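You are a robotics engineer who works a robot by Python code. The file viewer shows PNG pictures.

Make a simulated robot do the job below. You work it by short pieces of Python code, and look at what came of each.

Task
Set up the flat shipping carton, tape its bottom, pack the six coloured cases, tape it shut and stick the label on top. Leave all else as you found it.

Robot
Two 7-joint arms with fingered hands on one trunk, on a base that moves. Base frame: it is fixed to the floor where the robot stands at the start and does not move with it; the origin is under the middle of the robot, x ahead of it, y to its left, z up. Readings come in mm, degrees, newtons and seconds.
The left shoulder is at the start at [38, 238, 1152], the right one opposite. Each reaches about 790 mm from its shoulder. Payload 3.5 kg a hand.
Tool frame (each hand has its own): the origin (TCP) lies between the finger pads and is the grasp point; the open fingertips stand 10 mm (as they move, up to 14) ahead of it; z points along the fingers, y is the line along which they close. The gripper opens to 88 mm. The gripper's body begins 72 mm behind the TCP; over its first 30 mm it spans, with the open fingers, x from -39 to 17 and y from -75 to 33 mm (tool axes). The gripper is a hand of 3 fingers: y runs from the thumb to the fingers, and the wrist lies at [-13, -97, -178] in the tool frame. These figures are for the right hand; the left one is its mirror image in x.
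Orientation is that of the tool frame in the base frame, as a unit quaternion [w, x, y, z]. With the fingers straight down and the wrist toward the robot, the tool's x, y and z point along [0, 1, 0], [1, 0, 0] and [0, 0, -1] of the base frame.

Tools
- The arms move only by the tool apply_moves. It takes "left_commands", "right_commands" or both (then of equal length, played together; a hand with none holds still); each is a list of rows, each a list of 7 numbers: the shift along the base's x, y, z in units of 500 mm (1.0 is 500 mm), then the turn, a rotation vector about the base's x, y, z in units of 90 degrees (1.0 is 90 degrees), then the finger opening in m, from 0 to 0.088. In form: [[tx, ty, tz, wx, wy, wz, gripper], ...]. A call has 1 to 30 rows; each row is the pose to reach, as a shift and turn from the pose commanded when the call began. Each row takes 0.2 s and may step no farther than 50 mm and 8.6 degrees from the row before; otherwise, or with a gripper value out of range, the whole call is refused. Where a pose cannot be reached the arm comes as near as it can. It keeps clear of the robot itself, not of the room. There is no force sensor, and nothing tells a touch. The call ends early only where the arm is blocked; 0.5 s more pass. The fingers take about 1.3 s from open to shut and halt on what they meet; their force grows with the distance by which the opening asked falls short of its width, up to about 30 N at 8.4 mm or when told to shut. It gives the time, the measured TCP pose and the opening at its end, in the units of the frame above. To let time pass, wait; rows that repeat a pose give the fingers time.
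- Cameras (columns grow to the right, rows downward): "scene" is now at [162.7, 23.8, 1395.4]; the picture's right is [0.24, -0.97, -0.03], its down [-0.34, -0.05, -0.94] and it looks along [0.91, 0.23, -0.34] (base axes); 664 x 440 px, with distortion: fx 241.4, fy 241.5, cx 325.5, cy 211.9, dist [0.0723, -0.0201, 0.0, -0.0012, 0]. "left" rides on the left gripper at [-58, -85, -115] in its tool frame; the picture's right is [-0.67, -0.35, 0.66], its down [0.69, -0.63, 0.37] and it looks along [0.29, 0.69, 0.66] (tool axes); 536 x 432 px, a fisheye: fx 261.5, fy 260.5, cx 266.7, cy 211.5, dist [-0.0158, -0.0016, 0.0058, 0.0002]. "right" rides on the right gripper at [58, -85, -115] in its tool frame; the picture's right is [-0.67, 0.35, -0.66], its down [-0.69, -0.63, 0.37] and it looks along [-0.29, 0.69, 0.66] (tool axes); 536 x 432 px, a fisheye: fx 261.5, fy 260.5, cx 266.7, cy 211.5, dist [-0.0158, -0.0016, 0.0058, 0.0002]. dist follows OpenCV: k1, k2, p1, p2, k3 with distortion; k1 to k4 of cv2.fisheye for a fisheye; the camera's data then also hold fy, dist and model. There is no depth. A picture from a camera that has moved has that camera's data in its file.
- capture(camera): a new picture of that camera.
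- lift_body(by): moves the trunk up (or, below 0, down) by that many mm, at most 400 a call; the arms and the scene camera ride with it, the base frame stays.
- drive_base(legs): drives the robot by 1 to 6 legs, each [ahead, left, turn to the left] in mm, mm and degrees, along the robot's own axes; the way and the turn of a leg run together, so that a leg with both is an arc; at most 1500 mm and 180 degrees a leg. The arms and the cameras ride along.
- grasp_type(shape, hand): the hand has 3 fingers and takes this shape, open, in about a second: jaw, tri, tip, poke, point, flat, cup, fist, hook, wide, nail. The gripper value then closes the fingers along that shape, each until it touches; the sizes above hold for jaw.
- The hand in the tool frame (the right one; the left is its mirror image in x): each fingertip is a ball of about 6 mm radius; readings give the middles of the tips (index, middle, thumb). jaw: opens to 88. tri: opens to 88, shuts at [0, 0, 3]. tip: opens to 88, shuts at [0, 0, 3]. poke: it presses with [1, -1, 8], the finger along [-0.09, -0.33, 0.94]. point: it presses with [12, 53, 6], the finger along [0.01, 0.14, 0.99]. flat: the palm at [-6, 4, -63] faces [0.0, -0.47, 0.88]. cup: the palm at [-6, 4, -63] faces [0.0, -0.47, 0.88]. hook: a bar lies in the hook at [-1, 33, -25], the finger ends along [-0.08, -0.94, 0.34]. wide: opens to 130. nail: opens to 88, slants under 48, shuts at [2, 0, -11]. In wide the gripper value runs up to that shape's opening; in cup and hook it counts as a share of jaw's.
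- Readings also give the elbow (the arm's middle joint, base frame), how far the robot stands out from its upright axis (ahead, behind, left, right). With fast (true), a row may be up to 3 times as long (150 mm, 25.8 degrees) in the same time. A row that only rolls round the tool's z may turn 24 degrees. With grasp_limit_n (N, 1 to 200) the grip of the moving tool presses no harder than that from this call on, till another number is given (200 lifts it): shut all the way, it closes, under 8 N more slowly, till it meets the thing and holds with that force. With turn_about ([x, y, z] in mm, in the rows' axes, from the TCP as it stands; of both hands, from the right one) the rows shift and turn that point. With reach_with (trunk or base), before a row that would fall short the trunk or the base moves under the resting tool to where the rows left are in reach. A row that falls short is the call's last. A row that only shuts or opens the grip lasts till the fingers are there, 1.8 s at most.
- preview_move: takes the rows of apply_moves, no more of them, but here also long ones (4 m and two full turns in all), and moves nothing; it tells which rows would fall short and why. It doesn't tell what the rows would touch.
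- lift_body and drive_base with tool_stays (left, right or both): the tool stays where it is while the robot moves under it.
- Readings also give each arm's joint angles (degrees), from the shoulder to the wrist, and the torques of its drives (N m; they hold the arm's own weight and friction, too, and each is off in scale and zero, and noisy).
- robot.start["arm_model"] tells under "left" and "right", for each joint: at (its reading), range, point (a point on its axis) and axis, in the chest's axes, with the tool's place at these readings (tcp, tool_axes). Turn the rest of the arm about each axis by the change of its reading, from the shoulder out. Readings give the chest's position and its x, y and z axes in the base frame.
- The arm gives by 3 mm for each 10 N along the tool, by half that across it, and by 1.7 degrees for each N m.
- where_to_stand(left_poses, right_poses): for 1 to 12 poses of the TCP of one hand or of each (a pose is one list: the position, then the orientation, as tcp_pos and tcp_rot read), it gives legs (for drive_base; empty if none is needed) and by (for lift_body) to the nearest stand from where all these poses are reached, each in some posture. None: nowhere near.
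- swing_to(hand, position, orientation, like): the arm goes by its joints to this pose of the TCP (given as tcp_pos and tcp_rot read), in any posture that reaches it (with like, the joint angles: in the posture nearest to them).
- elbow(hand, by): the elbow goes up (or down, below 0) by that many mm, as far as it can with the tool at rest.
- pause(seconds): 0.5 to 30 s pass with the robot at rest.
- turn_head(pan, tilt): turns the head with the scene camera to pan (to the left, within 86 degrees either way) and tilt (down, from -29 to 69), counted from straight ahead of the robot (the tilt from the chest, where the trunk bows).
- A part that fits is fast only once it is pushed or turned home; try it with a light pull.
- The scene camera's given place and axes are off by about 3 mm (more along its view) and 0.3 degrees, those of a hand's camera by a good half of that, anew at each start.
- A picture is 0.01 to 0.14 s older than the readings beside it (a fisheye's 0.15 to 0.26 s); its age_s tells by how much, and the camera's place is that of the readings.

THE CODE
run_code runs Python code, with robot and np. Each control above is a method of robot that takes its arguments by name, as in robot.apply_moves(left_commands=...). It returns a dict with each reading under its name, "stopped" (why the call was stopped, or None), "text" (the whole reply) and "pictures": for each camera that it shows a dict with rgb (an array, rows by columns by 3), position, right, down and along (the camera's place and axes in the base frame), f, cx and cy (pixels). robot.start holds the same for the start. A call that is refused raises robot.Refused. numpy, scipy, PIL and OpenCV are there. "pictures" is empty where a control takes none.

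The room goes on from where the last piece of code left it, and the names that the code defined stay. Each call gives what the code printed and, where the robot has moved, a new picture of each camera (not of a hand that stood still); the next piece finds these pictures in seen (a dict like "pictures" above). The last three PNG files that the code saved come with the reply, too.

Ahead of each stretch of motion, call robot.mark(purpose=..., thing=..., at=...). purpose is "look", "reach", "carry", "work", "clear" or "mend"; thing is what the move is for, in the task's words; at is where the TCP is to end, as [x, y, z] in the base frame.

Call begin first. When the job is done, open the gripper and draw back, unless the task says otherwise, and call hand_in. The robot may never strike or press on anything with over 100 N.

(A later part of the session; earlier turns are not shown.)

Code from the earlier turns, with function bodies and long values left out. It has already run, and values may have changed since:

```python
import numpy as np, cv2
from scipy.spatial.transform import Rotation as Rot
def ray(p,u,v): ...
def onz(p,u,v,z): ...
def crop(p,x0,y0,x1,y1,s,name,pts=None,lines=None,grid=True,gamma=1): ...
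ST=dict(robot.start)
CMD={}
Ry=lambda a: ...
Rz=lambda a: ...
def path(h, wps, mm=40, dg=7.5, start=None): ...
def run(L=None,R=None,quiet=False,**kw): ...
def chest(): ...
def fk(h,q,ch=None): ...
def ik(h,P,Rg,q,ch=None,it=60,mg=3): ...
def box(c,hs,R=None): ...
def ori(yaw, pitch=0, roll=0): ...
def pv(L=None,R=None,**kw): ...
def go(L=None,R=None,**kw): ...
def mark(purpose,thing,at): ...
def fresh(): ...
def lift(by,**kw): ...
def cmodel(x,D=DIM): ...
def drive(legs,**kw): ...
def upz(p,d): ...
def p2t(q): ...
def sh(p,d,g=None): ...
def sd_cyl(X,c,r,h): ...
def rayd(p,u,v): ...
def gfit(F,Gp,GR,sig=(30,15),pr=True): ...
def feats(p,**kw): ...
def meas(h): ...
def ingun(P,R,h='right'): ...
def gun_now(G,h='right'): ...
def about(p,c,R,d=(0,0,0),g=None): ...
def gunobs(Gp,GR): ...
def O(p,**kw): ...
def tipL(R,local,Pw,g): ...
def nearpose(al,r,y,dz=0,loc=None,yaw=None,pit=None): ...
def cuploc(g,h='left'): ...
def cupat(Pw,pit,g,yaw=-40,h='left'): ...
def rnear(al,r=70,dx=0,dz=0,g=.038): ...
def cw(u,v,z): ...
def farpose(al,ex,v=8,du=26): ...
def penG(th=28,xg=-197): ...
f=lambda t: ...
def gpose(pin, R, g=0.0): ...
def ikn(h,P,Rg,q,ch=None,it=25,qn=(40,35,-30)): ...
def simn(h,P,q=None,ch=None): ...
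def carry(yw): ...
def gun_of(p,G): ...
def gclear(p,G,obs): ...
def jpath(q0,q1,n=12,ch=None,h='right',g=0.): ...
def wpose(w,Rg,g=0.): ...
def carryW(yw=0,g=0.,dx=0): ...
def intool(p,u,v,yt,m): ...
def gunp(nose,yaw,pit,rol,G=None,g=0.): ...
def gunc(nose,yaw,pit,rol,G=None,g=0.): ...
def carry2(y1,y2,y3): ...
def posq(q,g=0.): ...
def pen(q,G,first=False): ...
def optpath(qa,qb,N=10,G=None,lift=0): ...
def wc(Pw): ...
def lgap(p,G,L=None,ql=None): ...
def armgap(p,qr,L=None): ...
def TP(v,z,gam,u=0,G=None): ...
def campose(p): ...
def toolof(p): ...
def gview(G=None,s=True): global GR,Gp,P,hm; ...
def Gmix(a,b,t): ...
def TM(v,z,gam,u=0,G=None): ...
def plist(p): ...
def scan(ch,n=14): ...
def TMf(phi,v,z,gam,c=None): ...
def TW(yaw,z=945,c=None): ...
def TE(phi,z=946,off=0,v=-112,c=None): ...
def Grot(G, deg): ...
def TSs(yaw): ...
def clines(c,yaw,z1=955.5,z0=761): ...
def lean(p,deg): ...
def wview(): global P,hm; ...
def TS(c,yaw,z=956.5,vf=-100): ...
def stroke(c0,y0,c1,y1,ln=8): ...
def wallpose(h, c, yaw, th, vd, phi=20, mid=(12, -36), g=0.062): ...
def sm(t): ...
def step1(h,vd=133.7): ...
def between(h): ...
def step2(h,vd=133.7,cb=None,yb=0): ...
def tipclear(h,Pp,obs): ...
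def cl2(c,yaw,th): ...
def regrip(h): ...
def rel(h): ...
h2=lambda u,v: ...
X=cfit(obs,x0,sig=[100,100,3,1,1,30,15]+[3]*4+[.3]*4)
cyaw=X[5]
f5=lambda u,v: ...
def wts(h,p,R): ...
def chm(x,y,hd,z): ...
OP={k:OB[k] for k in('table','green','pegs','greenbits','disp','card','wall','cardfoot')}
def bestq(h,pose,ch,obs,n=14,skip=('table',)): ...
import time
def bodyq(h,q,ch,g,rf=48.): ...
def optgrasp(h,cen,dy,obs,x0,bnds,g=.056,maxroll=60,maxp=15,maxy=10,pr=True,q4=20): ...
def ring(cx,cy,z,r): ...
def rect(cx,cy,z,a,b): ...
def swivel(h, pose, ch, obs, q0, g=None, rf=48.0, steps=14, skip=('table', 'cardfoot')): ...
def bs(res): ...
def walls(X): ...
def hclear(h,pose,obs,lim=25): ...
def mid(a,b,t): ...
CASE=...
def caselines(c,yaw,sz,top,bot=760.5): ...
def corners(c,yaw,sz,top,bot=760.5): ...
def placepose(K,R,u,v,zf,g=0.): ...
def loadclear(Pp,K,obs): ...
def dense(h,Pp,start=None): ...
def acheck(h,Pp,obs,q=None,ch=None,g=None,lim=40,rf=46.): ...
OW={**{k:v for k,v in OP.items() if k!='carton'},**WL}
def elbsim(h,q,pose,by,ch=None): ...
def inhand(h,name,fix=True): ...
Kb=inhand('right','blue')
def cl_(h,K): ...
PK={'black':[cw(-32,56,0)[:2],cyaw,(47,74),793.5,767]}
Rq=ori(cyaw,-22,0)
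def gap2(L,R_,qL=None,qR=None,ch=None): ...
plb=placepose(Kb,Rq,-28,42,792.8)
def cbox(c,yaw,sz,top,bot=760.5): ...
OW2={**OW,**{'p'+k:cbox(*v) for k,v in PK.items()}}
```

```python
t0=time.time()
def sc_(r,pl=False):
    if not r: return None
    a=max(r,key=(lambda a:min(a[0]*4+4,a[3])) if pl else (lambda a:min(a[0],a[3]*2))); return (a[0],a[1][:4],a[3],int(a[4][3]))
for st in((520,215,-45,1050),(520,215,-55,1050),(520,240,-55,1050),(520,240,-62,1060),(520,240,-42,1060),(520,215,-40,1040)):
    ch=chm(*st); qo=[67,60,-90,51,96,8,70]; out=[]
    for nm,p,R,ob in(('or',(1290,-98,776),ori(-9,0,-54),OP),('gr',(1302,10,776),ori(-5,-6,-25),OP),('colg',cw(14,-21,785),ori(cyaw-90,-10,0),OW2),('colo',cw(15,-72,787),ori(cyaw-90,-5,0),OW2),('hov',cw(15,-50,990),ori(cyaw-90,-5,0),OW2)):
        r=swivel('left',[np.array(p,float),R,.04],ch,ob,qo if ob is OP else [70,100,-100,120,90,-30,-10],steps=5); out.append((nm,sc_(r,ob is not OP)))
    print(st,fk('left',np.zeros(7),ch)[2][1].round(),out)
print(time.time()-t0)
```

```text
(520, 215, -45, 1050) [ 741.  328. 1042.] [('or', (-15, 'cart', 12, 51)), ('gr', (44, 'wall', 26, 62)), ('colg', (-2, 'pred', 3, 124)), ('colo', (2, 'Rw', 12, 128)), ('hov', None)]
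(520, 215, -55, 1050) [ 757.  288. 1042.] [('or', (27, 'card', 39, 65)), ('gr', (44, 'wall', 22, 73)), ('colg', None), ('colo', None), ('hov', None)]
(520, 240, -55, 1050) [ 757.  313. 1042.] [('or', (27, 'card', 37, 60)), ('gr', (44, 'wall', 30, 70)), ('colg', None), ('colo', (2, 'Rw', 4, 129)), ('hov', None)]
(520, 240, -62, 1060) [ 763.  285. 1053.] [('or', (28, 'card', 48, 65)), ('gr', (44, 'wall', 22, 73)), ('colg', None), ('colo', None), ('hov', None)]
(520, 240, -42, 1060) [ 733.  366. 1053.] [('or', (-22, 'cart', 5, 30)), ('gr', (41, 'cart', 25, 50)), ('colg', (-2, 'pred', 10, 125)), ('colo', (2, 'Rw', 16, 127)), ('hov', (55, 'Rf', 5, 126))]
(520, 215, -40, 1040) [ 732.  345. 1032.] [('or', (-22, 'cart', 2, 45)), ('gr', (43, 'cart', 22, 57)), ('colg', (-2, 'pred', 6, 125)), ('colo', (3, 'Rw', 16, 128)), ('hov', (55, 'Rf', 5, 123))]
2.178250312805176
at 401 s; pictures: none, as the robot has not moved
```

```python
p0=CMD['right'][0].copy()
Ro=path('right',[(p0+[0,0,45],Rq,.068),(p0+[2,0,175],Rq,.068),((970,300,1030),ori(0,-10),.068),((935,60,1045),ori(0,8),.068),((900,-130,1045),ori(0,20),.068)],mm=45)
n=len(Ro); Lw=[CMD['left']]*5+path('left',[((1100,500,1040),ori(-4,-6,-6),.054),((1150,330,1030),ori(-8,-4,-14),.054)],mm=26)
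acheck('right',Ro,OW2); Q=acheck('left',Lw,OW2); print(n,len(Lw),gap2(Lw,Ro)); print(pv(Lw,Ro))
# tool-stays drive and lowering
q=Q[-1]; pose=Lw[-1]
for st in [(514.7,337-t*97,0,1210) for t in(.5,1)]+[(514.7,240,-58*t,1210) for t in(.25,.5,.75,1)]+[(514.7,240,-58,1210-150*t) for t in(.33,.66,1)]:
    ch=chm(*st); q,e=ik('left',pose[0],pose[1],q,ch); print(np.round(st),q.round(),round(e,3),fk('left',q,ch)[2][3].round())
```

```text
right n 19 err 0.001 margin 4 qend [ 43. 128. -74. 130. -17. -16. 134.] elb [ 529. -167. 1363.] {'Nw': (24, 'thumb', 0), 'Nf': (22, 'thumb', 0), 'Lf': (38, 'cam', 0), 'pblue': (17, 'mid', 0)}
left n 19 err 0.002 margin 43 qend [ 87.  29. -69.  63.  89. -68.  70.] elb [ 873.  603. 1206.] {}
19 19 [118, 98, 72, 51, 85, 107, 130, 153, 181, 209, 237, 266, 292, 318, 342, 363, 363, 362, 361]
every row is in reach
left fingertips at the last pose, as now bent (base frame): [[1181.0, 319.0, 1026.0], [1183.0, 333.0, 1022.0], [1116.0, 335.0, 1030.0]]
right fingertips at the last pose, as now bent (base frame): [[938.0, -125.0, 1056.0], [938.0, -139.0, 1056.0], [861.0, -130.0, 1029.0]]
[ 515.  288.    0. 1210.] [ 84.  36. -68.  68.  90. -67.  67.] 0.0 [ 863.  593. 1205.]
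[ 515.  240.    0. 1210.] [ 82.  42. -67.  72.  93. -67.  63.] 0.0 [ 852.  580. 1204.]
[ 515.  240.  -14. 1210.] [ 73.  67. -66.  91.  90. -65.  73.] 0.0 [ 882.  611. 1221.]
[ 515.  240.  -29. 1210.] [ 63.  93. -65. 106.  90. -56.  78.] 0.0 [ 897.  617. 1261.]
[ 515.  240.  -44. 1210.] [ 51. 119. -70. 115.  89. -37.  77.] 0.0 [ 896.  584. 1332.]
[ 515.  240.  -58. 1210.] [ 43. 140. -86. 120.  93. -14.  64.] 0.001 [ 891.  510. 1396.]
[ 515.  240.  -58. 1160.] [ 68. 144. -93. 119. 103. -34.  59.] 0.076 [ 874.  536. 1316.]
[ 515.  240.  -58. 1111.] [ 93. 144. -92. 115. 110. -63.  64.] 0.172 [ 890.  544. 1217.]
[ 515.  240.  -58. 1060.] [ 133.  144.  -91.  110.  119. -110.   78.] 0.183 [ 931.  526. 1081.]
at 401 s; pictures: scene
```

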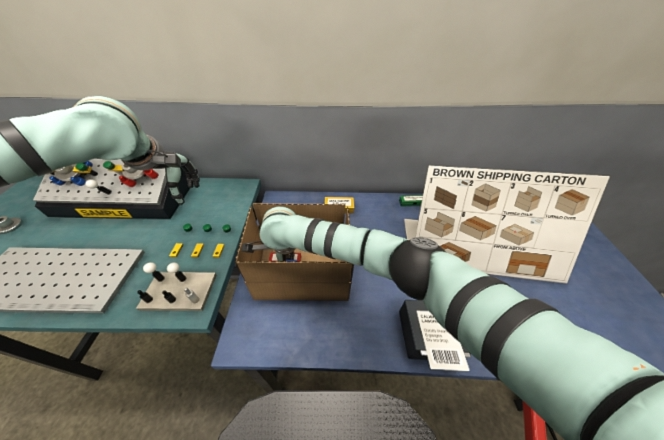

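```python
q=np.array(ST['left_joint angles']); ch=chm(514.7,240,-35,1210); p,R,_,_=fk('left',q,ch); pose=[p,Rot.from_matrix(R),.054]; print(p.round())
for st in [(514.7,240,-35-23*t,1210) for t in(.5,1)]:
    ch=chm(*st); q,e=ik('left',pose[0],pose[1],q,ch); print(np.round(st),q.round(),round(e,3),fk('left',q,ch)[2][3].round())
for t in(.25,.5,.75,1):
    ch=chm(514.7,240,-58,1210-155*t); ps=upz(pose,-155*t); q,e=ik('left',ps[0],ps[1],q,ch); print(q.round(),round(e,3),fk('left',q,ch)[2][3].round())
Rg=ori(-4,-8,-20)
Lg=path('left',[((1230,150,880),ori(-18,-8,-12),.05),((1295,70,850),Rg,.05),((1302,12,815),Rg,.05),((1302,5,777),Rg,.05)],start=ps)
Q=acheck('left',Lg,OW2,q=q,ch=ch,lim=60); print(Q[::2].round())
# right park
for ps_,R in(((900,-130,1045),ori(0,20)),((960,-60,1050),ori(0,30)),((990,20,1045),ori(0,25))):
    Ro=path('right',[(p0+[0,0,45],Rq,.068),(p0+[2,0,175],Rq,.068),((985,290,1030),ori(0,-8),.068),(ps_,R,.068)],mm=45); acheck('right',Ro,OW2,lim=0)
    for hd in(-20,-35,-58): print('   ',(np.r_[514.7,240,0]+Rz(hd).apply(np.array(ps_)-[514.7,337,0])).round())
```

```text
[1132.  192. 1043.]
[ 515.  240.  -46. 1210.] [ 68.  99. -69. 111.  97. -67.  66.] 0.0 [ 977.  505. 1286.]
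[ 515.  240.  -58. 1210.] [ 61. 120. -74. 119.  97. -53.  62.] 0.0 [ 964.  485. 1333.]
[ 62. 123. -73. 121.  97. -51.  62.] 0.001 [ 961.  481. 1301.]
[ 62. 126. -74. 122.  98. -49.  61.] 0.001 [ 958.  476. 1269.]
[ 63. 129. -74. 124.  98. -47.  59.] 0.001 [ 955.  471. 1237.]
[ 64. 132. -74. 125.  98. -45.  58.] 0.001 [ 951.  465. 1205.]
left n 9 err 0.0 margin 20 qend [ 67.  82. -73.  66.  92. -44.  81.] elb [1065.  296. 1047.] {'table': (0, 'mid', 8), 'card': (22, 'cam', 4), 'wall': (41, 'mid', 7), 'cardfoot': (52, 'thumb', 8), 'Nf': (42, 'upper', 8), 'Ff': (29, 'fore', 8), 'Rf': (31, 'fore', 8)}
[[ 64. 127. -74. 117. 101. -44.  59.]
 [ 65. 117. -74. 100. 108. -45.  61.]
 [ 66. 105. -72.  88. 102. -46.  74.]
 [ 68.  92. -71.  76.  97. -48.  81.]
 [ 67.  82. -73.  66.  92. -44.  81.]]
right n 18 err 0.002 margin 5 qend [ 44. 128. -74. 130. -16. -16. 133.] elb [ 528. -167. 1362.] {}
    [ 717. -331. 1045.]
    [ 562. -364. 1045.]
    [ 323. -334. 1045.]
right n 16 err 0.001 margin 6 qend [  3. 116. -26. 132.  -1. -40. 133.] elb [ 586. -184. 1328.] {}
    [ 797. -285. 1050.]
    [ 652. -341. 1050.]
    [ 414. -348. 1050.]
right n 15 err 0.0 margin 9 qend [ 28.  89. -33. 134.  39. -63.  95.] elb [ 634. -201. 1207.] {}
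    [ 853. -220. 1045.]
    [ 722. -292. 1045.]
    [ 498. -331. 1045.]
at 401 s; pictures: none, as the robot has not moved
```

```python
mark('clear','blue case',(990,20,1045))
r=go(R=Ro)
P=fresh(); Pa=P
mark('reach','green case',(1302,5,777))
r=drive([[0,-97,0],[0,0,-35]])
```

```text
right pos [ 987.8   17.3 1044.9] err [-2.2 -2.7 -0.1] [0.1 0.1 0.1] w 67.1 q [ 29.9  91.  -35.2 134.6  38.6 -62.   97.2] elbow [ 630.2 -201.8 1219. ]
base [514.7, 337.0, -0.1] chest [511.6, 331.4, 1211.4] t 404.8
left pos [1137.1  183.6 1041.5] err [0. 0. 0.] [0. 0. 0.] w 53.7 q [ 75.9  79.1 -69.5 100.7  96.9 -74.1  64.7] elbow [ 978.9  504.6 1257.6]
right pos [ 718.  -293.9 1045.5] err [0. 0. 0.] [0. 0. 0.] w 67.1 q [ 29.9  91.  -35.2 134.6  38.6 -62.2  97.3] elbow [ 303.4 -266.2 1214.7]
base [514.7, 237.9, -35.7] chest [513.8, 237.6, 1210.6] t 407.8
took 3.0
at 408 s; pictures: scene, right, left
```

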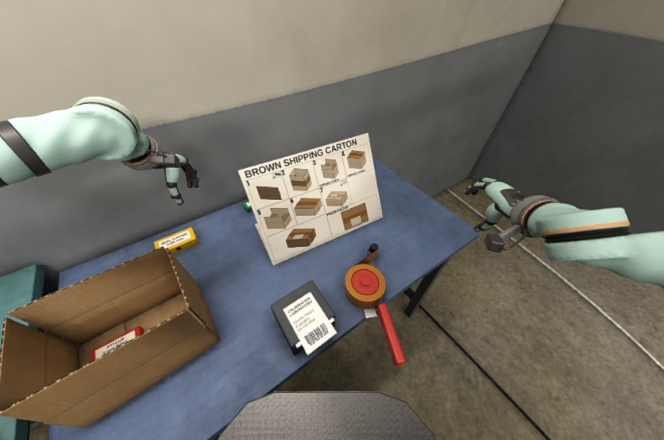

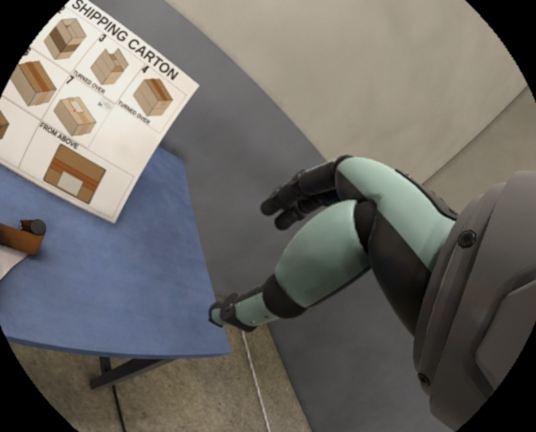

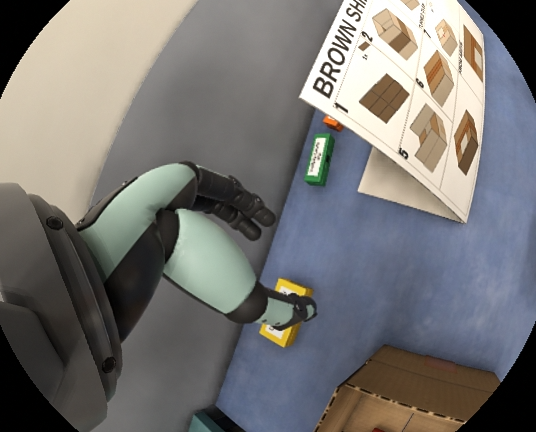

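```python
P=fresh(); S=P['scene']; P1=P
print([onz(S,u,v,915).round().tolist() for u,v in((220,438),(235,412),(250,402),(270,392),(327,391))])
cardL=[[(1023,76,768),(1172,57,1026),(1119,-360,1026),(970,-341,767),(1023,76,768)]]
Lc=sum([caselines(*CASE[k]) for k in('green','orange','yellow')],[])
crop(P['left'],280,80,480,240,6,'a.png',lines=Lc+cardL)
crop(P['left'],240,265,330,355,8,'b.png',lines=Lc+cardL)
crop(S,140,150,300,270,7,'c.png',lines=Lc+cardL+cmodel(X)[1])
```

```text
[[711.0, 290.0, 915.0], [726.0, 262.0, 915.0], [724.0, 238.0, 915.0], [716.0, 207.0, 915.0], [662.0, 130.0, 915.0]]
at 408 s; pictures: a.png, b.png, c.png
```

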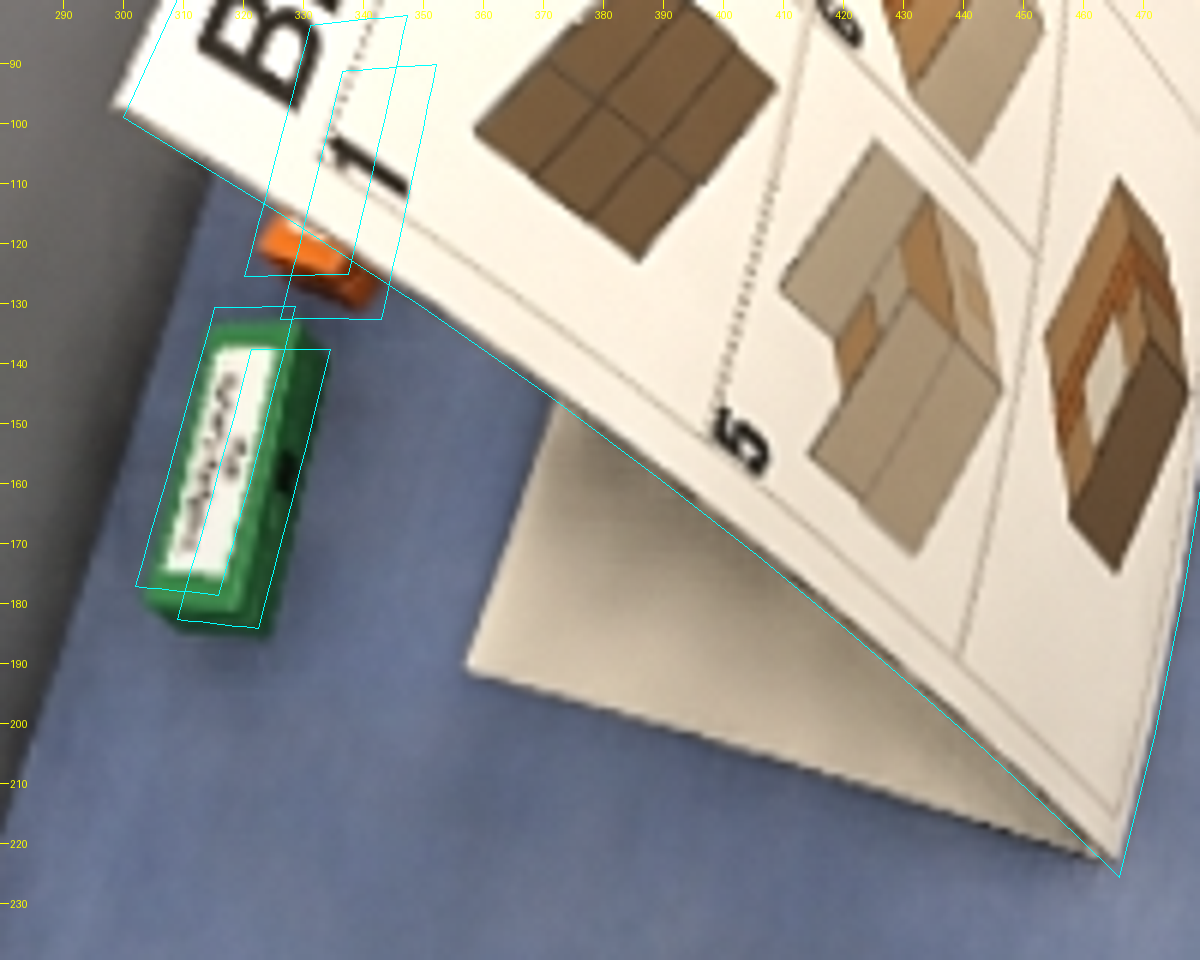

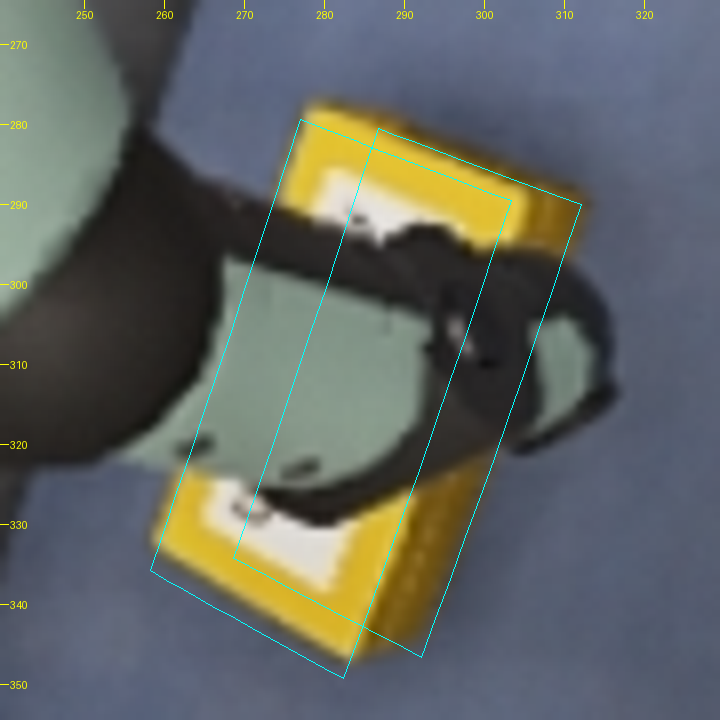

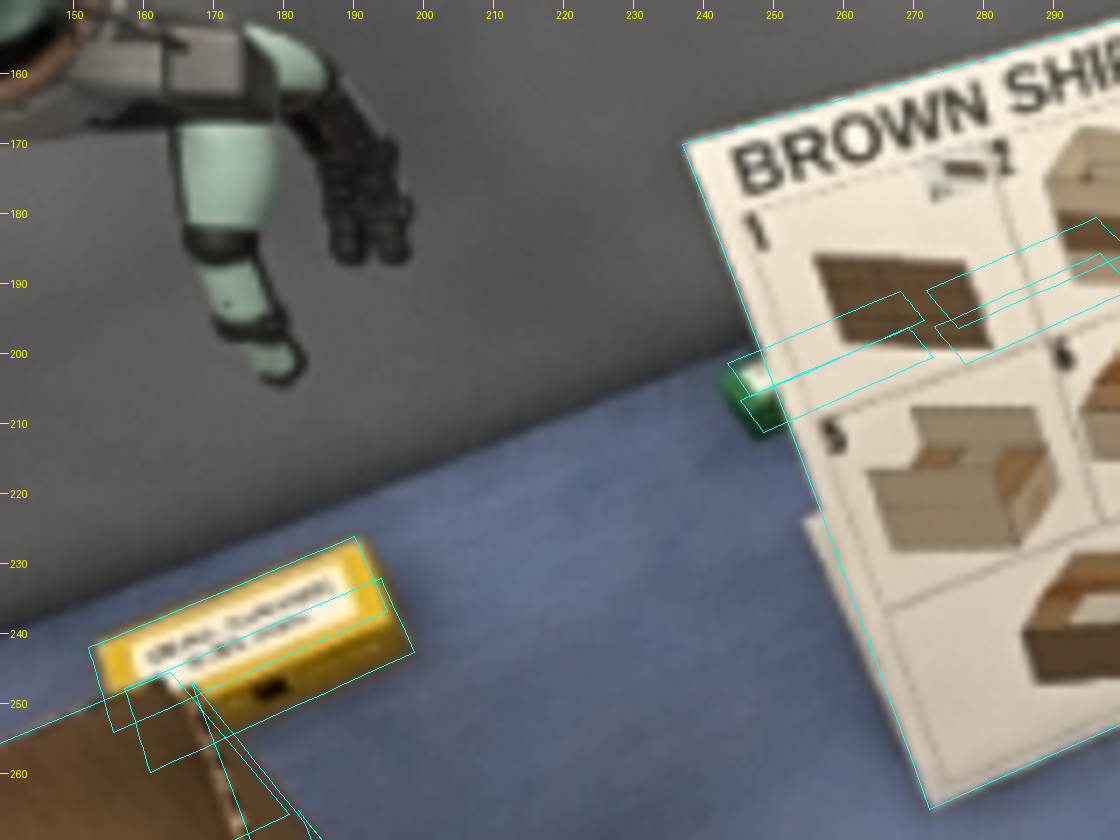

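```python
Lc_=P['left']
f6=lambda u,v:(280+u/6-.5,80+v/6-.5)
for n,z,pts in (('green top',786,[(216,322),(298,320),(240,612),(143,600)]),('green bot',760.5,[(330,350),(267,637),(180,632)]),('or top',788,[(260,243),(337,275),(282,213)]),('or bot',760.5,[(362,308),(290,280),(378,285)]),('foot',763,[(465,668),(555,402)])):
    print(n,np.array([onz(Lc_,*f6(*p),z) for p in pts])[:,:2].round(1).tolist())
f8=lambda u,v:(240+u/8-.5,265+v/8-.5)
print(np.array([onz(Lc_,*f8(*p),792) for p in [(308,100),(532,187),(352,662),(150,540)]]).round(1), onz(Lc_,*f8(588,195),760.5).round(1))
```

```text
green top [[1316.5, -53.6], [1286.2, -54.1], [1279.6, 45.9], [1314.3, 45.4]]
green bot [[1287.2, -57.8], [1283.3, 44.4], [1314.7, 46.1]]
or top [[1306.5, -83.2], [1275.1, -69.8], [1301.1, -95.2]]
or bot [[1279.1, -74.3], [1309.2, -85.9], [1275.1, -83.5]]
foot [[1215.4, 47.1], [1204.7, -40.3]]
[[1301.2  226.5  792. ]
 [1243.   226.9  792. ]
 [1246.   336.6  792. ]
 [1304.2  334.4  792. ]] [1245.7  228.6  760.5]
at 408 s; pictures: none, as the robot has not moved
```

```python
CASE['green']=[(1299.5,-5),1.5,(31,102),786.5]; CASE['orange']=[(1273,-130),-21,(33,110),788]; CASE['yellow']=[(1273.5,281.5),-1,(57,109),792]
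OP['wall']=box((1440,0,1000),(50,2000,1000)); OW['wall']=OP['wall']; OW2['wall']=OP['wall']
og=np.r_[np.array(CASE['orange'][0])+22*np.array([np.sin(np.radians(21)),np.cos(np.radians(21))]),776]; print(og)
for st in((514.7,238,-45,1050),(514.7,238,-50,1050),(514.7,238,-55,1050),(514.7,238,-55,1080),(514.7,238,-60,1070)):
    ch=chm(*st); qo=[67,60,-90,51,96,8,70]; out=[]
    for nm,p,R,ob in(('or',og,ori(-21,-3,-48),OP),('or2',og,ori(-21,0,-40),OP),('gr',(1301,0,776),ori(0,-8,-20),OP),('gr2',(1301,5,776),ori(0,-10,-25),OP)):
        r=swivel('left',[np.array(p,float),R,.045],ch,ob,qo,steps=5); out.append((nm,sc_(r)))
    print(st,out)
for st in((514.7,238,-20,1060),(514.7,238,-15,1060),(514.7,238,-25,1060)):
    ch=chm(*st); out=[]
    for nm,p,R,ob in(('yellow',(1274,281,779),ori(0,-6,0),OP),('green pl',cw(-27,-55,787),ori(cyaw,-25,-18),OW2),('green hov',cw(-27,-55,990),ori(cyaw,-25,-18),OW2),('or pl',cw(27,-38,787),ori(cyaw,-12,-30),OW2)):
        r=swivel('left',[np.array(p,float),R,.045],ch,ob,qo if ob is OP else [70,80,-90,120,80,-50,110],steps=6); out.append((nm,sc_(r,ob is not OP)))
    print(st,out)
```

```text
[1280.9 -109.5  776. ]
(514.7, 238, -45, 1050) [('or', None), ('or2', (1, 'card', 14, 25)), ('gr', (23, 'card', 48, 51)), ('gr2', (34, 'wall', 18, 52))]
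(514.7, 238, -50, 1050) [('or', (16, 'cart', 21, 32)), ('or2', (9, 'card', 13, 41)), ('gr', (24, 'card', 46, 59)), ('gr2', (34, 'wall', 22, 60))]
(514.7, 238, -55, 1050) [('or', (22, 'card', 25, 43)), ('or2', (13, 'card', 23, 51)), ('gr', (24, 'card', 49, 65)), ('gr2', (34, 'wall', 20, 65))]
(514.7, 238, -55, 1080) [('or', (15, 'card', 22, 28)), ('or2', (-2, 'card', 18, 40)), ('gr', (22, 'card', 48, 59)), ('gr2', (34, 'wall', 21, 59))]
(514.7, 238, -60, 1070) [('or', (22, 'card', 24, 44)), ('or2', (2, 'card', 24, 52)), ('gr', (22, 'card', 47, 67)), ('gr2', (34, 'wall', 17, 66))]
(514.7, 238, -20, 1060) [('yellow', (18, 'cart', 11, 60)), ('green pl', (1, 'Nf', 14, 130)), ('green hov', (51, 'Nf', 16, 128)), ('or pl', (-4, 'Lf', 14, 125))]
(514.7, 238, -15, 1060) [('yellow', (12, 'cart', 7, 50)), ('green pl', (1, 'Nf', 9, 126)), ('green hov', (51, 'Nf', 20, 124)), ('or pl', (-4, 'Lf', 18, 122))]
(514.7, 238, -25, 1060) [('yellow', (23, 'cart', 12, 68)), ('green pl', (1, 'Nf', 11, 133)), ('green hov', (51, 'Nf', 14, 130)), ('or pl', (-5, 'Lf', 10, 127))]
at 408 s; pictures: none, as the robot has not moved
```

```python
r=drive([[0,0,-22.3]],tool_stays='left')
r=lift(-160)
print(chest(),chm(*ST['robot x, y, heading'],ST['chest position'][2]))
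```

```text
left pos [1136.9  188.3 1040.6] err [-0.2  4.7 -0.9] [ 0.  -0.   0.3] w 53.7 q [ 60.6 119.1 -72.8 118.2  97.5 -53.8  62.1] elbow [ 970.9  483.6 1331.5]
right pos [ 507.1 -331.4 1046.3] err [0. 0. 0.] [0. 0. 0.] w 67.1 q [ 30.   90.8 -35.3 134.4  38.7 -62.2  97.1] elbow [ 131.9 -148.6 1216.2]
base [519.3, 236.1, -57.6] chest [515.2, 238.9, 1211.1] t 411.4
took 3.6
left pos [1137.6  189.1  883.6] err [0. 0. 0.] [0. 0. 0.] w 53.7 q [ 41.9 143.1 -59.1 126.8 109.4 -27.6  45.1] elbow [ 935.6  417.8 1244.4]
right pos [ 506.9 -330.2  886.9] err [0. 0. 0.] [0. 0. 0.] w 67.1 q [-18.5 102.9  23.  144.2  36.6 -60.6 107.1] elbow [ 135.9 -163.4 1094.7]
base [519.3, 236.1, -57.5] chest [547.6, 187.7, 1040.2] t 413.9
(array([ 547.6,  187.7, 1040.2]), array([[ 0.5,  0.8,  0.2],
       [-0.8,  0.5, -0.2],
       [-0.3,  0. ,  1. ]])) (array([ 540. ,  198. , 1040.2]), array([[ 0.5,  0.8,  0.1],
       [-0.8,  0.5, -0.2],
       [-0.2,  0. ,  1. ]]))
at 414 s; pictures: scene, right, left
```

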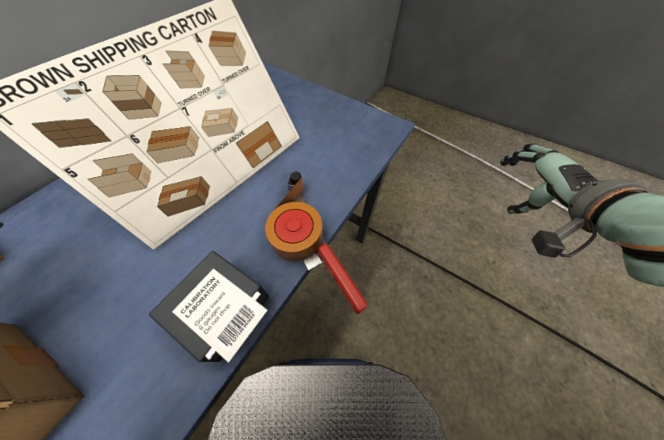

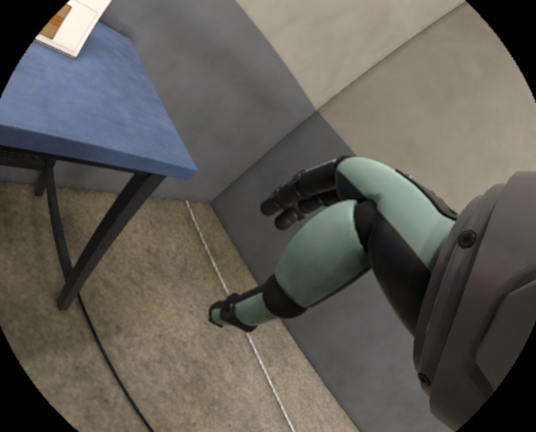

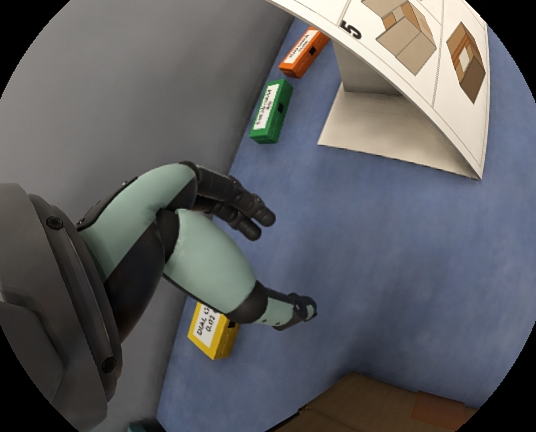

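```python
P=fresh(); P2=P
Lc=sum([caselines(*CASE[k]) for k in('green','orange','yellow')],[])
crop(P['left'],235,10,375,155,8,'a.png',lines=Lc+cardL)
print(onz(P['left'],344,91,763).round(),onz(P['left'],319,144,763).round(),onz(P['left'],482,179,763).round())
print(ST['chest axes'])
```

```text
[1197.  -34.  763.] [1214.   49.  763.] [1023.   72.  763.]
[[0.5163, -0.8088, -0.2814], [0.8429, 0.5381, 0.0], [0.1514, -0.2372, 0.9596]]
at 414 s; pictures: a.png
```

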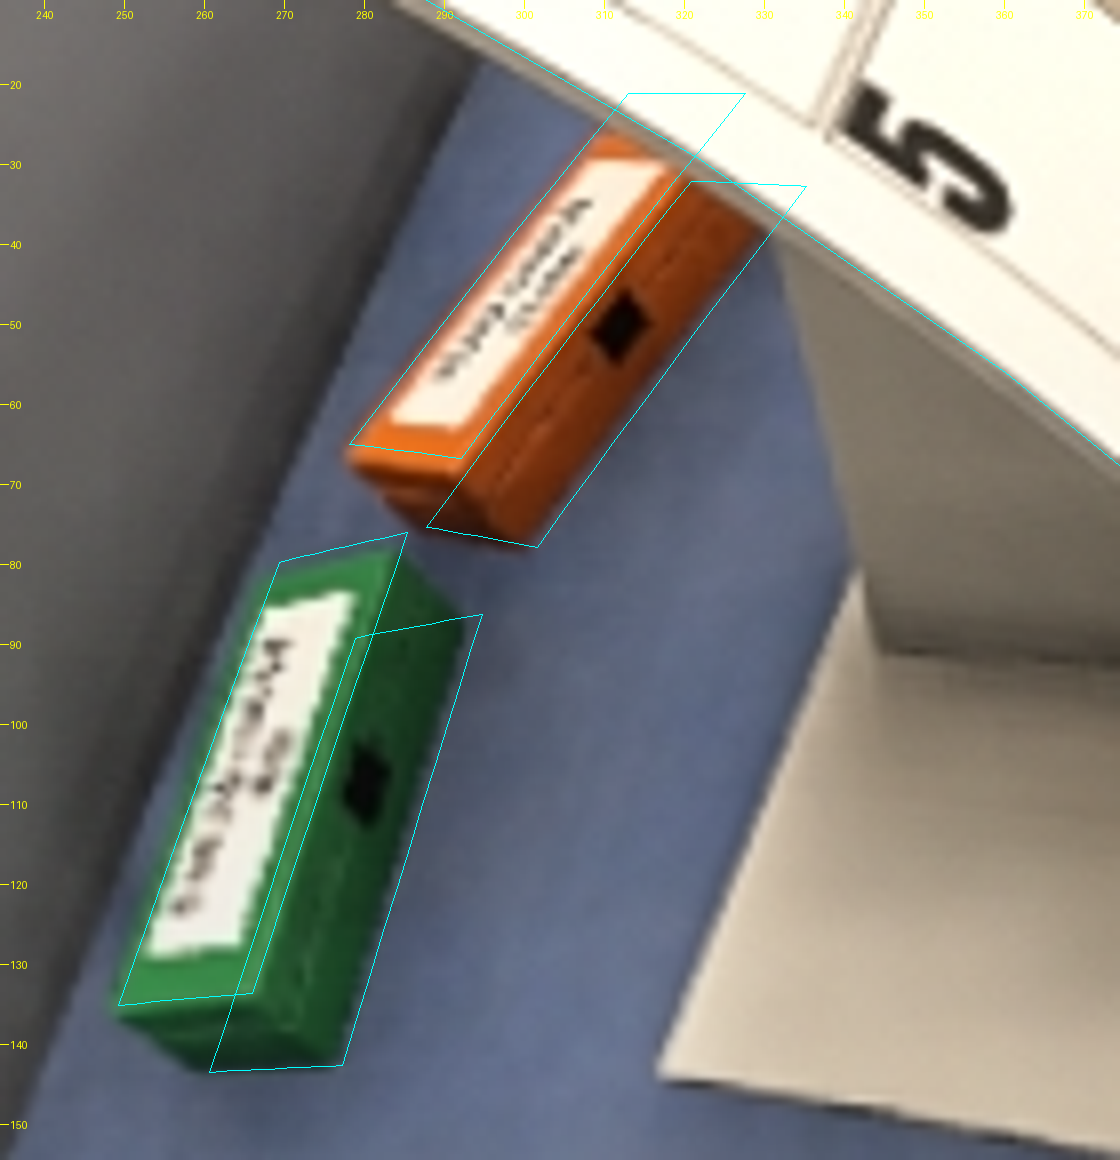

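```python
def onplane(p,u,v,p0,n):
    o,d=ray(p,u,v); return o+d*((np.array(p0)-o)@n)/(d@n)
nS=Rz(-7).apply([0,1,0]); b0=onz(P['left'],343.5,90.5,763); print(b0.round(),onz(P['left'],375,92.5,763).round())
for u,v in((342,84),(340,74),(336,57),(331,40)): print(onplane(P['left'],u,v,b0,nS).round())
crop(P['left'],320,0,500,190,6,'a.png',gamma=.7)
crop(P1['left'],340,120,420,200,10,'b.png',gamma=.7)
```

```text
[1198.  -35.  763.] [1153.  -28.  763.]
[1194.  -34.  777.]
[1187.  -34.  797.]
[1178.  -32.  826.]
[1171.  -32.  853.]
at 414 s; pictures: a.png, b.png
```

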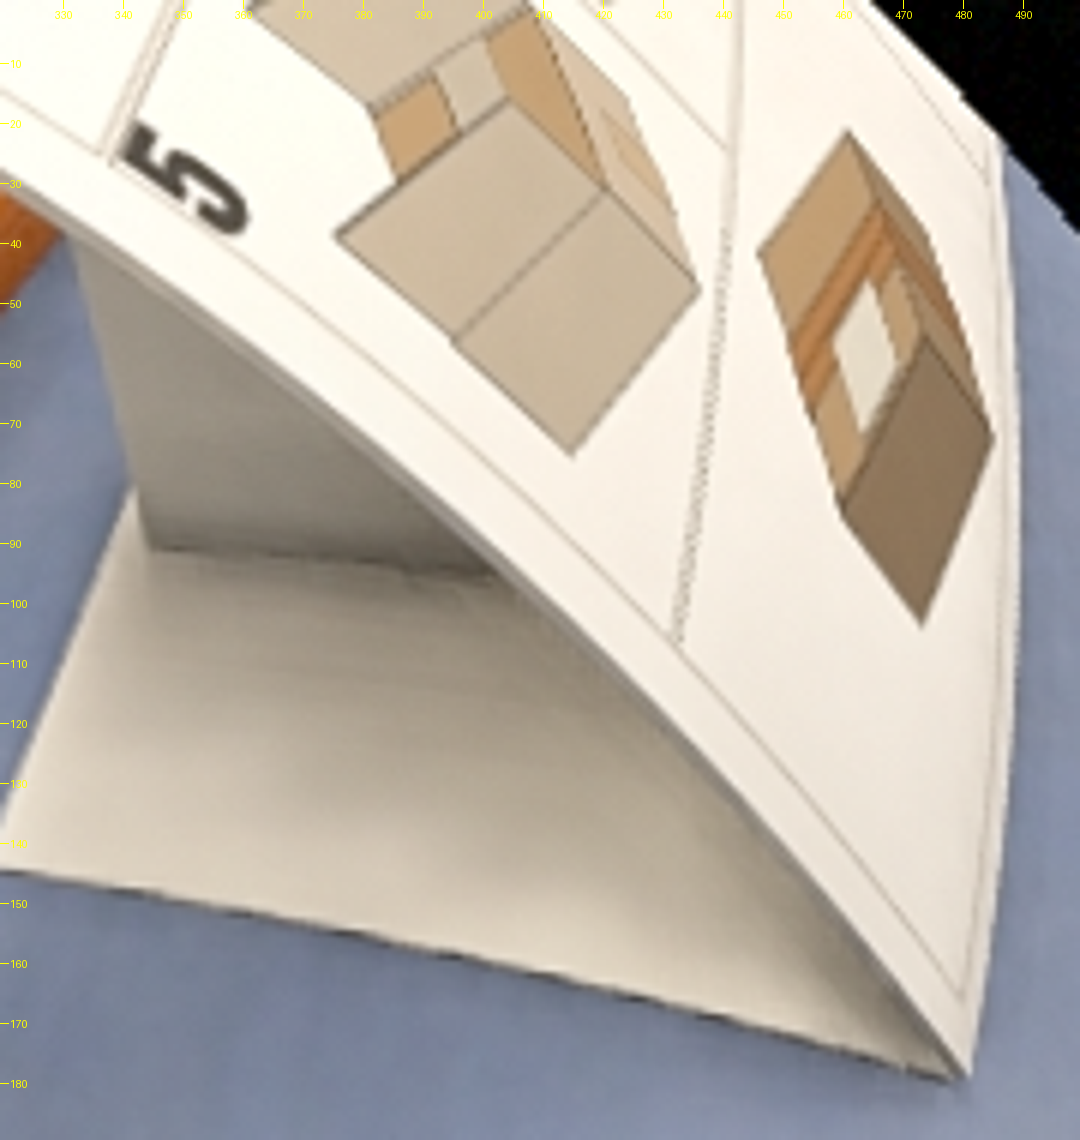

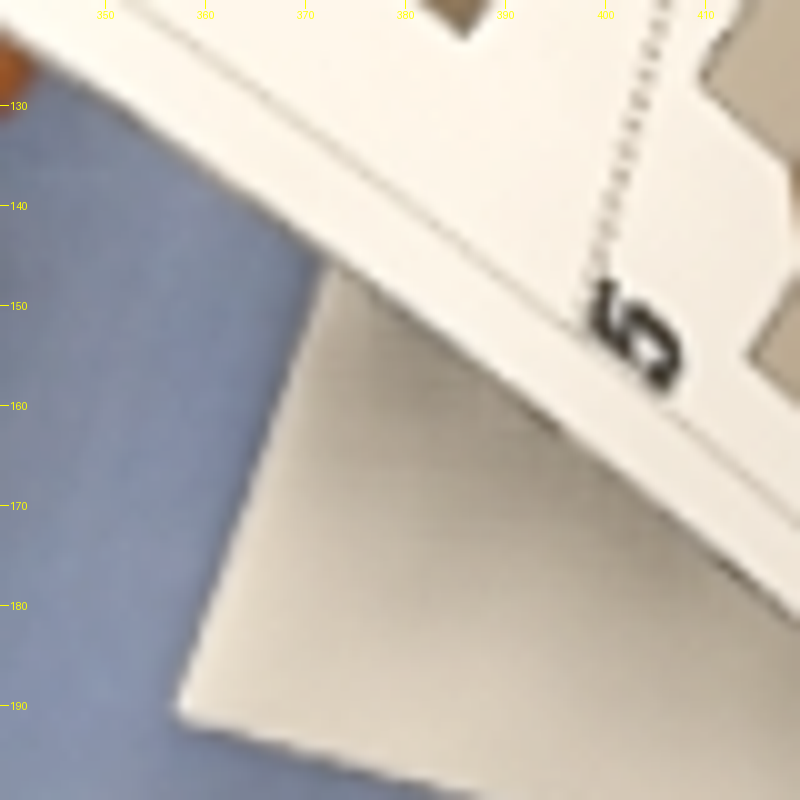

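```python
OP['strut']=box((1129,-28,852),(40,4,106),Rz(-7)*Ry(-17)); 
CASE['green']=[(1301,-3.5),1.5,(31,100),786.5]; CASE['orange']=[(1274,-129),-21,(33,110),788]
OW3={**OW,'strut':OP['strut'],'yellow':cbox(*CASE['yellow']),'orange':cbox(*CASE['orange']),**{'p'+k:cbox(*v) for k,v in PK.items()}}
CMD['left'][2]=.054
Rg=ori(1.5,-10,-20); gg=np.array([1302.5,3,779.5])
Lg=path('left',[((1245,165,870),ori(-18,-9,-12),.052),((1298,85,850),ori(-3,-10,-20),.05),((1302,22,822),Rg,.05)])
Lg2=path('left',[(gg,Rg,.05,18)],start=Lg[-1])
Q=acheck('left',Lg+Lg2,OW3,lim=60); print(Q[::2].round()); print([fk('left',q)[2][3].round() for q in Q[::3]])
print(pv(Lg+Lg2))
```

```text
left n 11 err 0.001 margin 11 qend [ 52.  82. -43.  74.  85. -61.  92.] elb [1074.  311. 1006.] {'table': (1, 'mid', 10), 'card': (26, 'wrist', 7), 'wall': (31, 'index', 10), 'cardfoot': (53, 'thumb', 10), 'Nf': (12, 'upper', 10), 'Ff': (-3, 'fore', 10), 'Rf': (1, 'fore', 10)}
[[ 41. 136. -58. 118. 114. -30.  45.]
 [ 41. 124. -56.  99. 123. -36.  47.]
 [ 39. 111. -44.  89. 111. -46.  68.]
 [ 47.  95. -40.  81.  97. -58.  85.]
 [ 52.  86. -42.  77.  89. -62.  92.]
 [ 52.  82. -43.  74.  85. -61.  92.]]
[array([ 960.,  413., 1226.]), array([1021.,  399., 1155.]), array([1064.,  357., 1060.]), array([1074.,  318., 1015.])]
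every row is in reach
left fingertips at the last pose, as now bent (base frame): [[1335.0, -4.0, 770.0], [1335.0, 8.0, 765.0], [1269.0, 3.0, 781.0]]
at 414 s; pictures: scene
```

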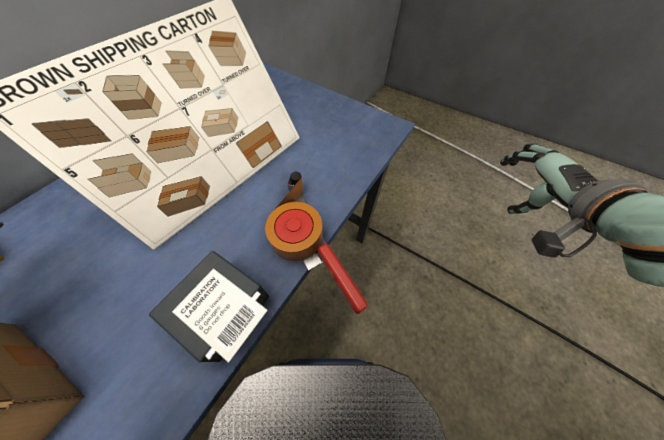

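```python
print(ST['left_fingertips'])
Rg=ori(1.5,-7,-20); gg=np.array([1303,5,779.5])
Lg=path('left',[((1250,165,870),ori(-18,-8,-12),.05),((1298,85,850),ori(-3,-8,-20),.047)])
Lg2=path('left',[((1303,22,822),Rg,.047),(gg,Rg,.047,18)],start=Lg[-1])
Q=acheck('left',Lg,OW3,lim=60)
for by in(40,60,80):
    q=elbsim('left',Q[-1],Lg[-1],by); acheck('left',Lg2,OW3,q=q,lim=50)
print((gg+Rg.apply([[-5,30,4],[9.5,30,4],[0,-30,3]])).round(1))
```

```text
[[-5.2, 33.0, 2.5], [8.4, 32.6, 3.8], [-0.4, -34.4, 1.8]]
left n 6 err 0.0 margin 11 qend [ 41. 104. -40.  86. 101. -50.  81.] elb [1052.  379. 1092.] {'card': (39, 'cam', 5), 'wall': (36, 'mid', 5), 'Nf': (49, 'upper', 5), 'Ff': (50, 'ring', 0), 'Rf': (52, 'ring', 0)}
left n 5 err 0.0 margin 10 qend [ 112.   83. -137.   76.   94.  -26.   99.] elb [1069.  252. 1119.] {'table': (3, 'mid', 4), 'card': (20, 'wrist', 1), 'wall': (32, 'index', 2)}
left n 5 err 0.001 margin 3 qend [ 116.   80. -144.   76.   96.  -22.   99.] elb [1067.  241. 1127.] {'table': (3, 'mid', 4), 'card': (19, 'fore', 4), 'wall': (32, 'index', 2)}
left n 5 err 0.001 margin 3 qend [ 116.   80. -144.   76.   96.  -22.   99.] elb [1067.  241. 1127.] {'table': (3, 'mid', 4), 'card': (19, 'fore', 4), 'wall': (32, 'index', 2)}
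[[1332.5   -1.5  774. ]
 [1332.1   12.1  769.1]
 [1272.9    4.4  780.1]]
at 414 s; pictures: none, as the robot has not moved
```

```python
for w1,w2 in ((((1250,165,870),ori(-3,-8,-20)),((1298,85,850),ori(0,-8,-20))),(((1240,150,860),ori(-30,-8,-20)),((1298,70,835),ori(-15,-8,-20))),(((1230,170,850),ori(-5,-8,-5)),((1295,85,830),ori(0,-8,-15))),(((1240,170,850),ori(-20,-8,-28)),((1295,85,830),ori(-5,-8,-28))),(((1270,170,840),ori(-10,-8,-15)),((1300,85,825),ori(0,-7,-20)))):
    Lg=path('left',[(*w1,.05),(*w2,.047),((1303,22,818),Rg,.047),(gg,Rg,.047,18)]); acheck('left',Lg,OW3,lim=35)
Lg=path('left',[((1250,165,870),ori(-18,-8,-12),.05),((1298,85,850),ori(-3,-8,-20),.047),((1303,22,822),Rg,.047)]); Lg2=path('left',[(gg,Rg,.047,18)],start=Lg[-1])
Q=acheck('left',Lg,OW3,lim=60)
for by in(40,55):
    q=elbsim('left',Q[-1],Lg[-1],by); acheck('left',Lg2,OW3,q=q,lim=50)
```

```text
left n 14 err 0.002 margin 7 qend [ 47.  80. -34.  76.  78. -64.  96.] elb [1071.  318.  991.] {'table': (3, 'mid', 13), 'card': (21, 'wrist', 10), 'wall': (32, 'index', 10), 'Nf': (5, 'upper', 13), 'Ff': (-16, 'fore', 13), 'Rf': (-13, 'fore', 13)}
left n 12 err 0.001 margin 13 qend [ 65.  87. -66.  77.  83. -51.  98.] elb [1076.  308. 1041.] {'table': (3, 'mid', 11), 'card': (21, 'wrist', 8), 'wall': (32, 'index', 8), 'Nf': (28, 'upper', 11), 'Ff': (24, 'fore', 11), 'Rf': (27, 'fore', 11)}
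left n 13 err 0.001 margin 7 qend [ 43.  76. -26.  76.  76. -68.  95.] elb [1068.  318.  973.] {'table': (3, 'mid', 12), 'card': (21, 'wrist', 9), 'wall': (32, 'index', 9), 'Nf': (-5, 'upper', 12), 'Ff': (-32, 'fore', 12), 'Rf': (-27, 'fore', 12)}
left n 13 err 0.002 margin 9 qend [ 66.  87. -67.  77.  83. -50.  99.] elb [1076.  307. 1043.] {'table': (3, 'mid', 12), 'card': (21, 'wrist', 9), 'wall': (32, 'index', 9), 'Nf': (29, 'upper', 12), 'Ff': (25, 'fore', 12), 'Rf': (28, 'fore', 12)}
left n 12 err 0.001 margin 10 qend [ 51.  83. -43.  77.  80. -60.  97.] elb [1073.  316. 1007.] {'table': (3, 'mid', 11), 'card': (21, 'wrist', 8), 'wall': (32, 'index', 8), 'Nf': (12, 'upper', 11), 'Ff': (-3, 'fore', 11), 'Rf': (0, 'fore', 11)}
left n 8 err 0.0 margin 11 qend [ 50.  89. -41.  81.  86. -63.  96.] elb [1071.  335. 1035.] {'table': (46, 'mid', 7), 'card': (20, 'wrist', 7), 'wall': (32, 'index', 7), 'Nf': (24, 'upper', 7), 'Ff': (25, 'fore', 7), 'Rf': (29, 'fore', 7)}
left n 3 err 0.001 margin 55 qend [ 71.  88. -75.  77.  84. -48.  99.] elb [1076.  303. 1052.] {'table': (3, 'mid', 2), 'card': (22, 'wrist', 0), 'wall': (33, 'index', 0), 'Nf': (34, 'upper', 2), 'Ff': (33, 'fore', 2), 'Rf': (36, 'fore', 2)}
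left n 3 err 0.001 margin 54 qend [ 82.  89. -90.  77.  86. -43. 100.] elb [1076.  294. 1070.] {'table': (3, 'mid', 2), 'card': (22, 'wrist', 0), 'wall': (33, 'index', 0), 'Nf': (43, 'upper', 2), 'Ff': (48, 'fore', 2), 'Rf': (47, 'upper', 2)}
at 414 s; pictures: none, as the robot has not moved
```

```python
Lg=path('left',[((1240,158,865),ori(-30,-8,-24),.05),((1297,78,835),ori(-12,-8,-25),.047),((1303,18,812),Rg,.047)]); Lg2=path('left',[(gg,Rg,.047,18)],start=Lg[-1])
acheck('left',Lg+Lg2,OW3,lim=40)
r=go(Lg)
acheck('left',Lg2,OW3,lim=40)
P=fresh(); Lc=sum([caselines(*CASE[k]) for k in('green','orange')],[])
crop(P['left'],200,60,500,360,4,'a.png',lines=Lc+cardL); print(ST['left_fingertips'])
```

```text
left n 11 err 0.002 margin 9 qend [ 70.  88. -73.  77.  84. -48.  99.] elb [1076.  304. 1050.] {'table': (3, 'mid', 10), 'card': (21, 'wrist', 8), 'wall': (33, 'index', 8), 'Nf': (33, 'upper', 10), 'Ff': (31, 'fore', 10), 'Rf': (34, 'fore', 10)}
left pos [1302.9   16.9  808.5] err [-0.1 -1.1 -3.5] [0.3 0.2 0.2] w 46.7 q [ 70.3  93.  -70.3  81.7  87.8 -52.3  98. ] elbow [1073.9  323.  1069.7]
base [519.3, 236.1, -57.5] chest [550.4, 185.4, 1039.9] t 416.2
left n 2 err 0.002 margin 56 qend [ 69.  88. -71.  79.  83. -49. 100.] elb [1079.  306. 1050.] {'table': (3, 'mid', 1), 'card': (25, 'wrist', 0), 'wall': (33, 'index', 1), 'Nf': (32, 'upper', 1), 'Ff': (31, 'fore', 1), 'Rf': (34, 'fore', 1)}
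[[-5.6, 28.9, 2.7], [8.6, 29.2, 3.2], [-0.1, -29.6, 1.6]]
at 416 s; pictures: scene, left, a.png
```

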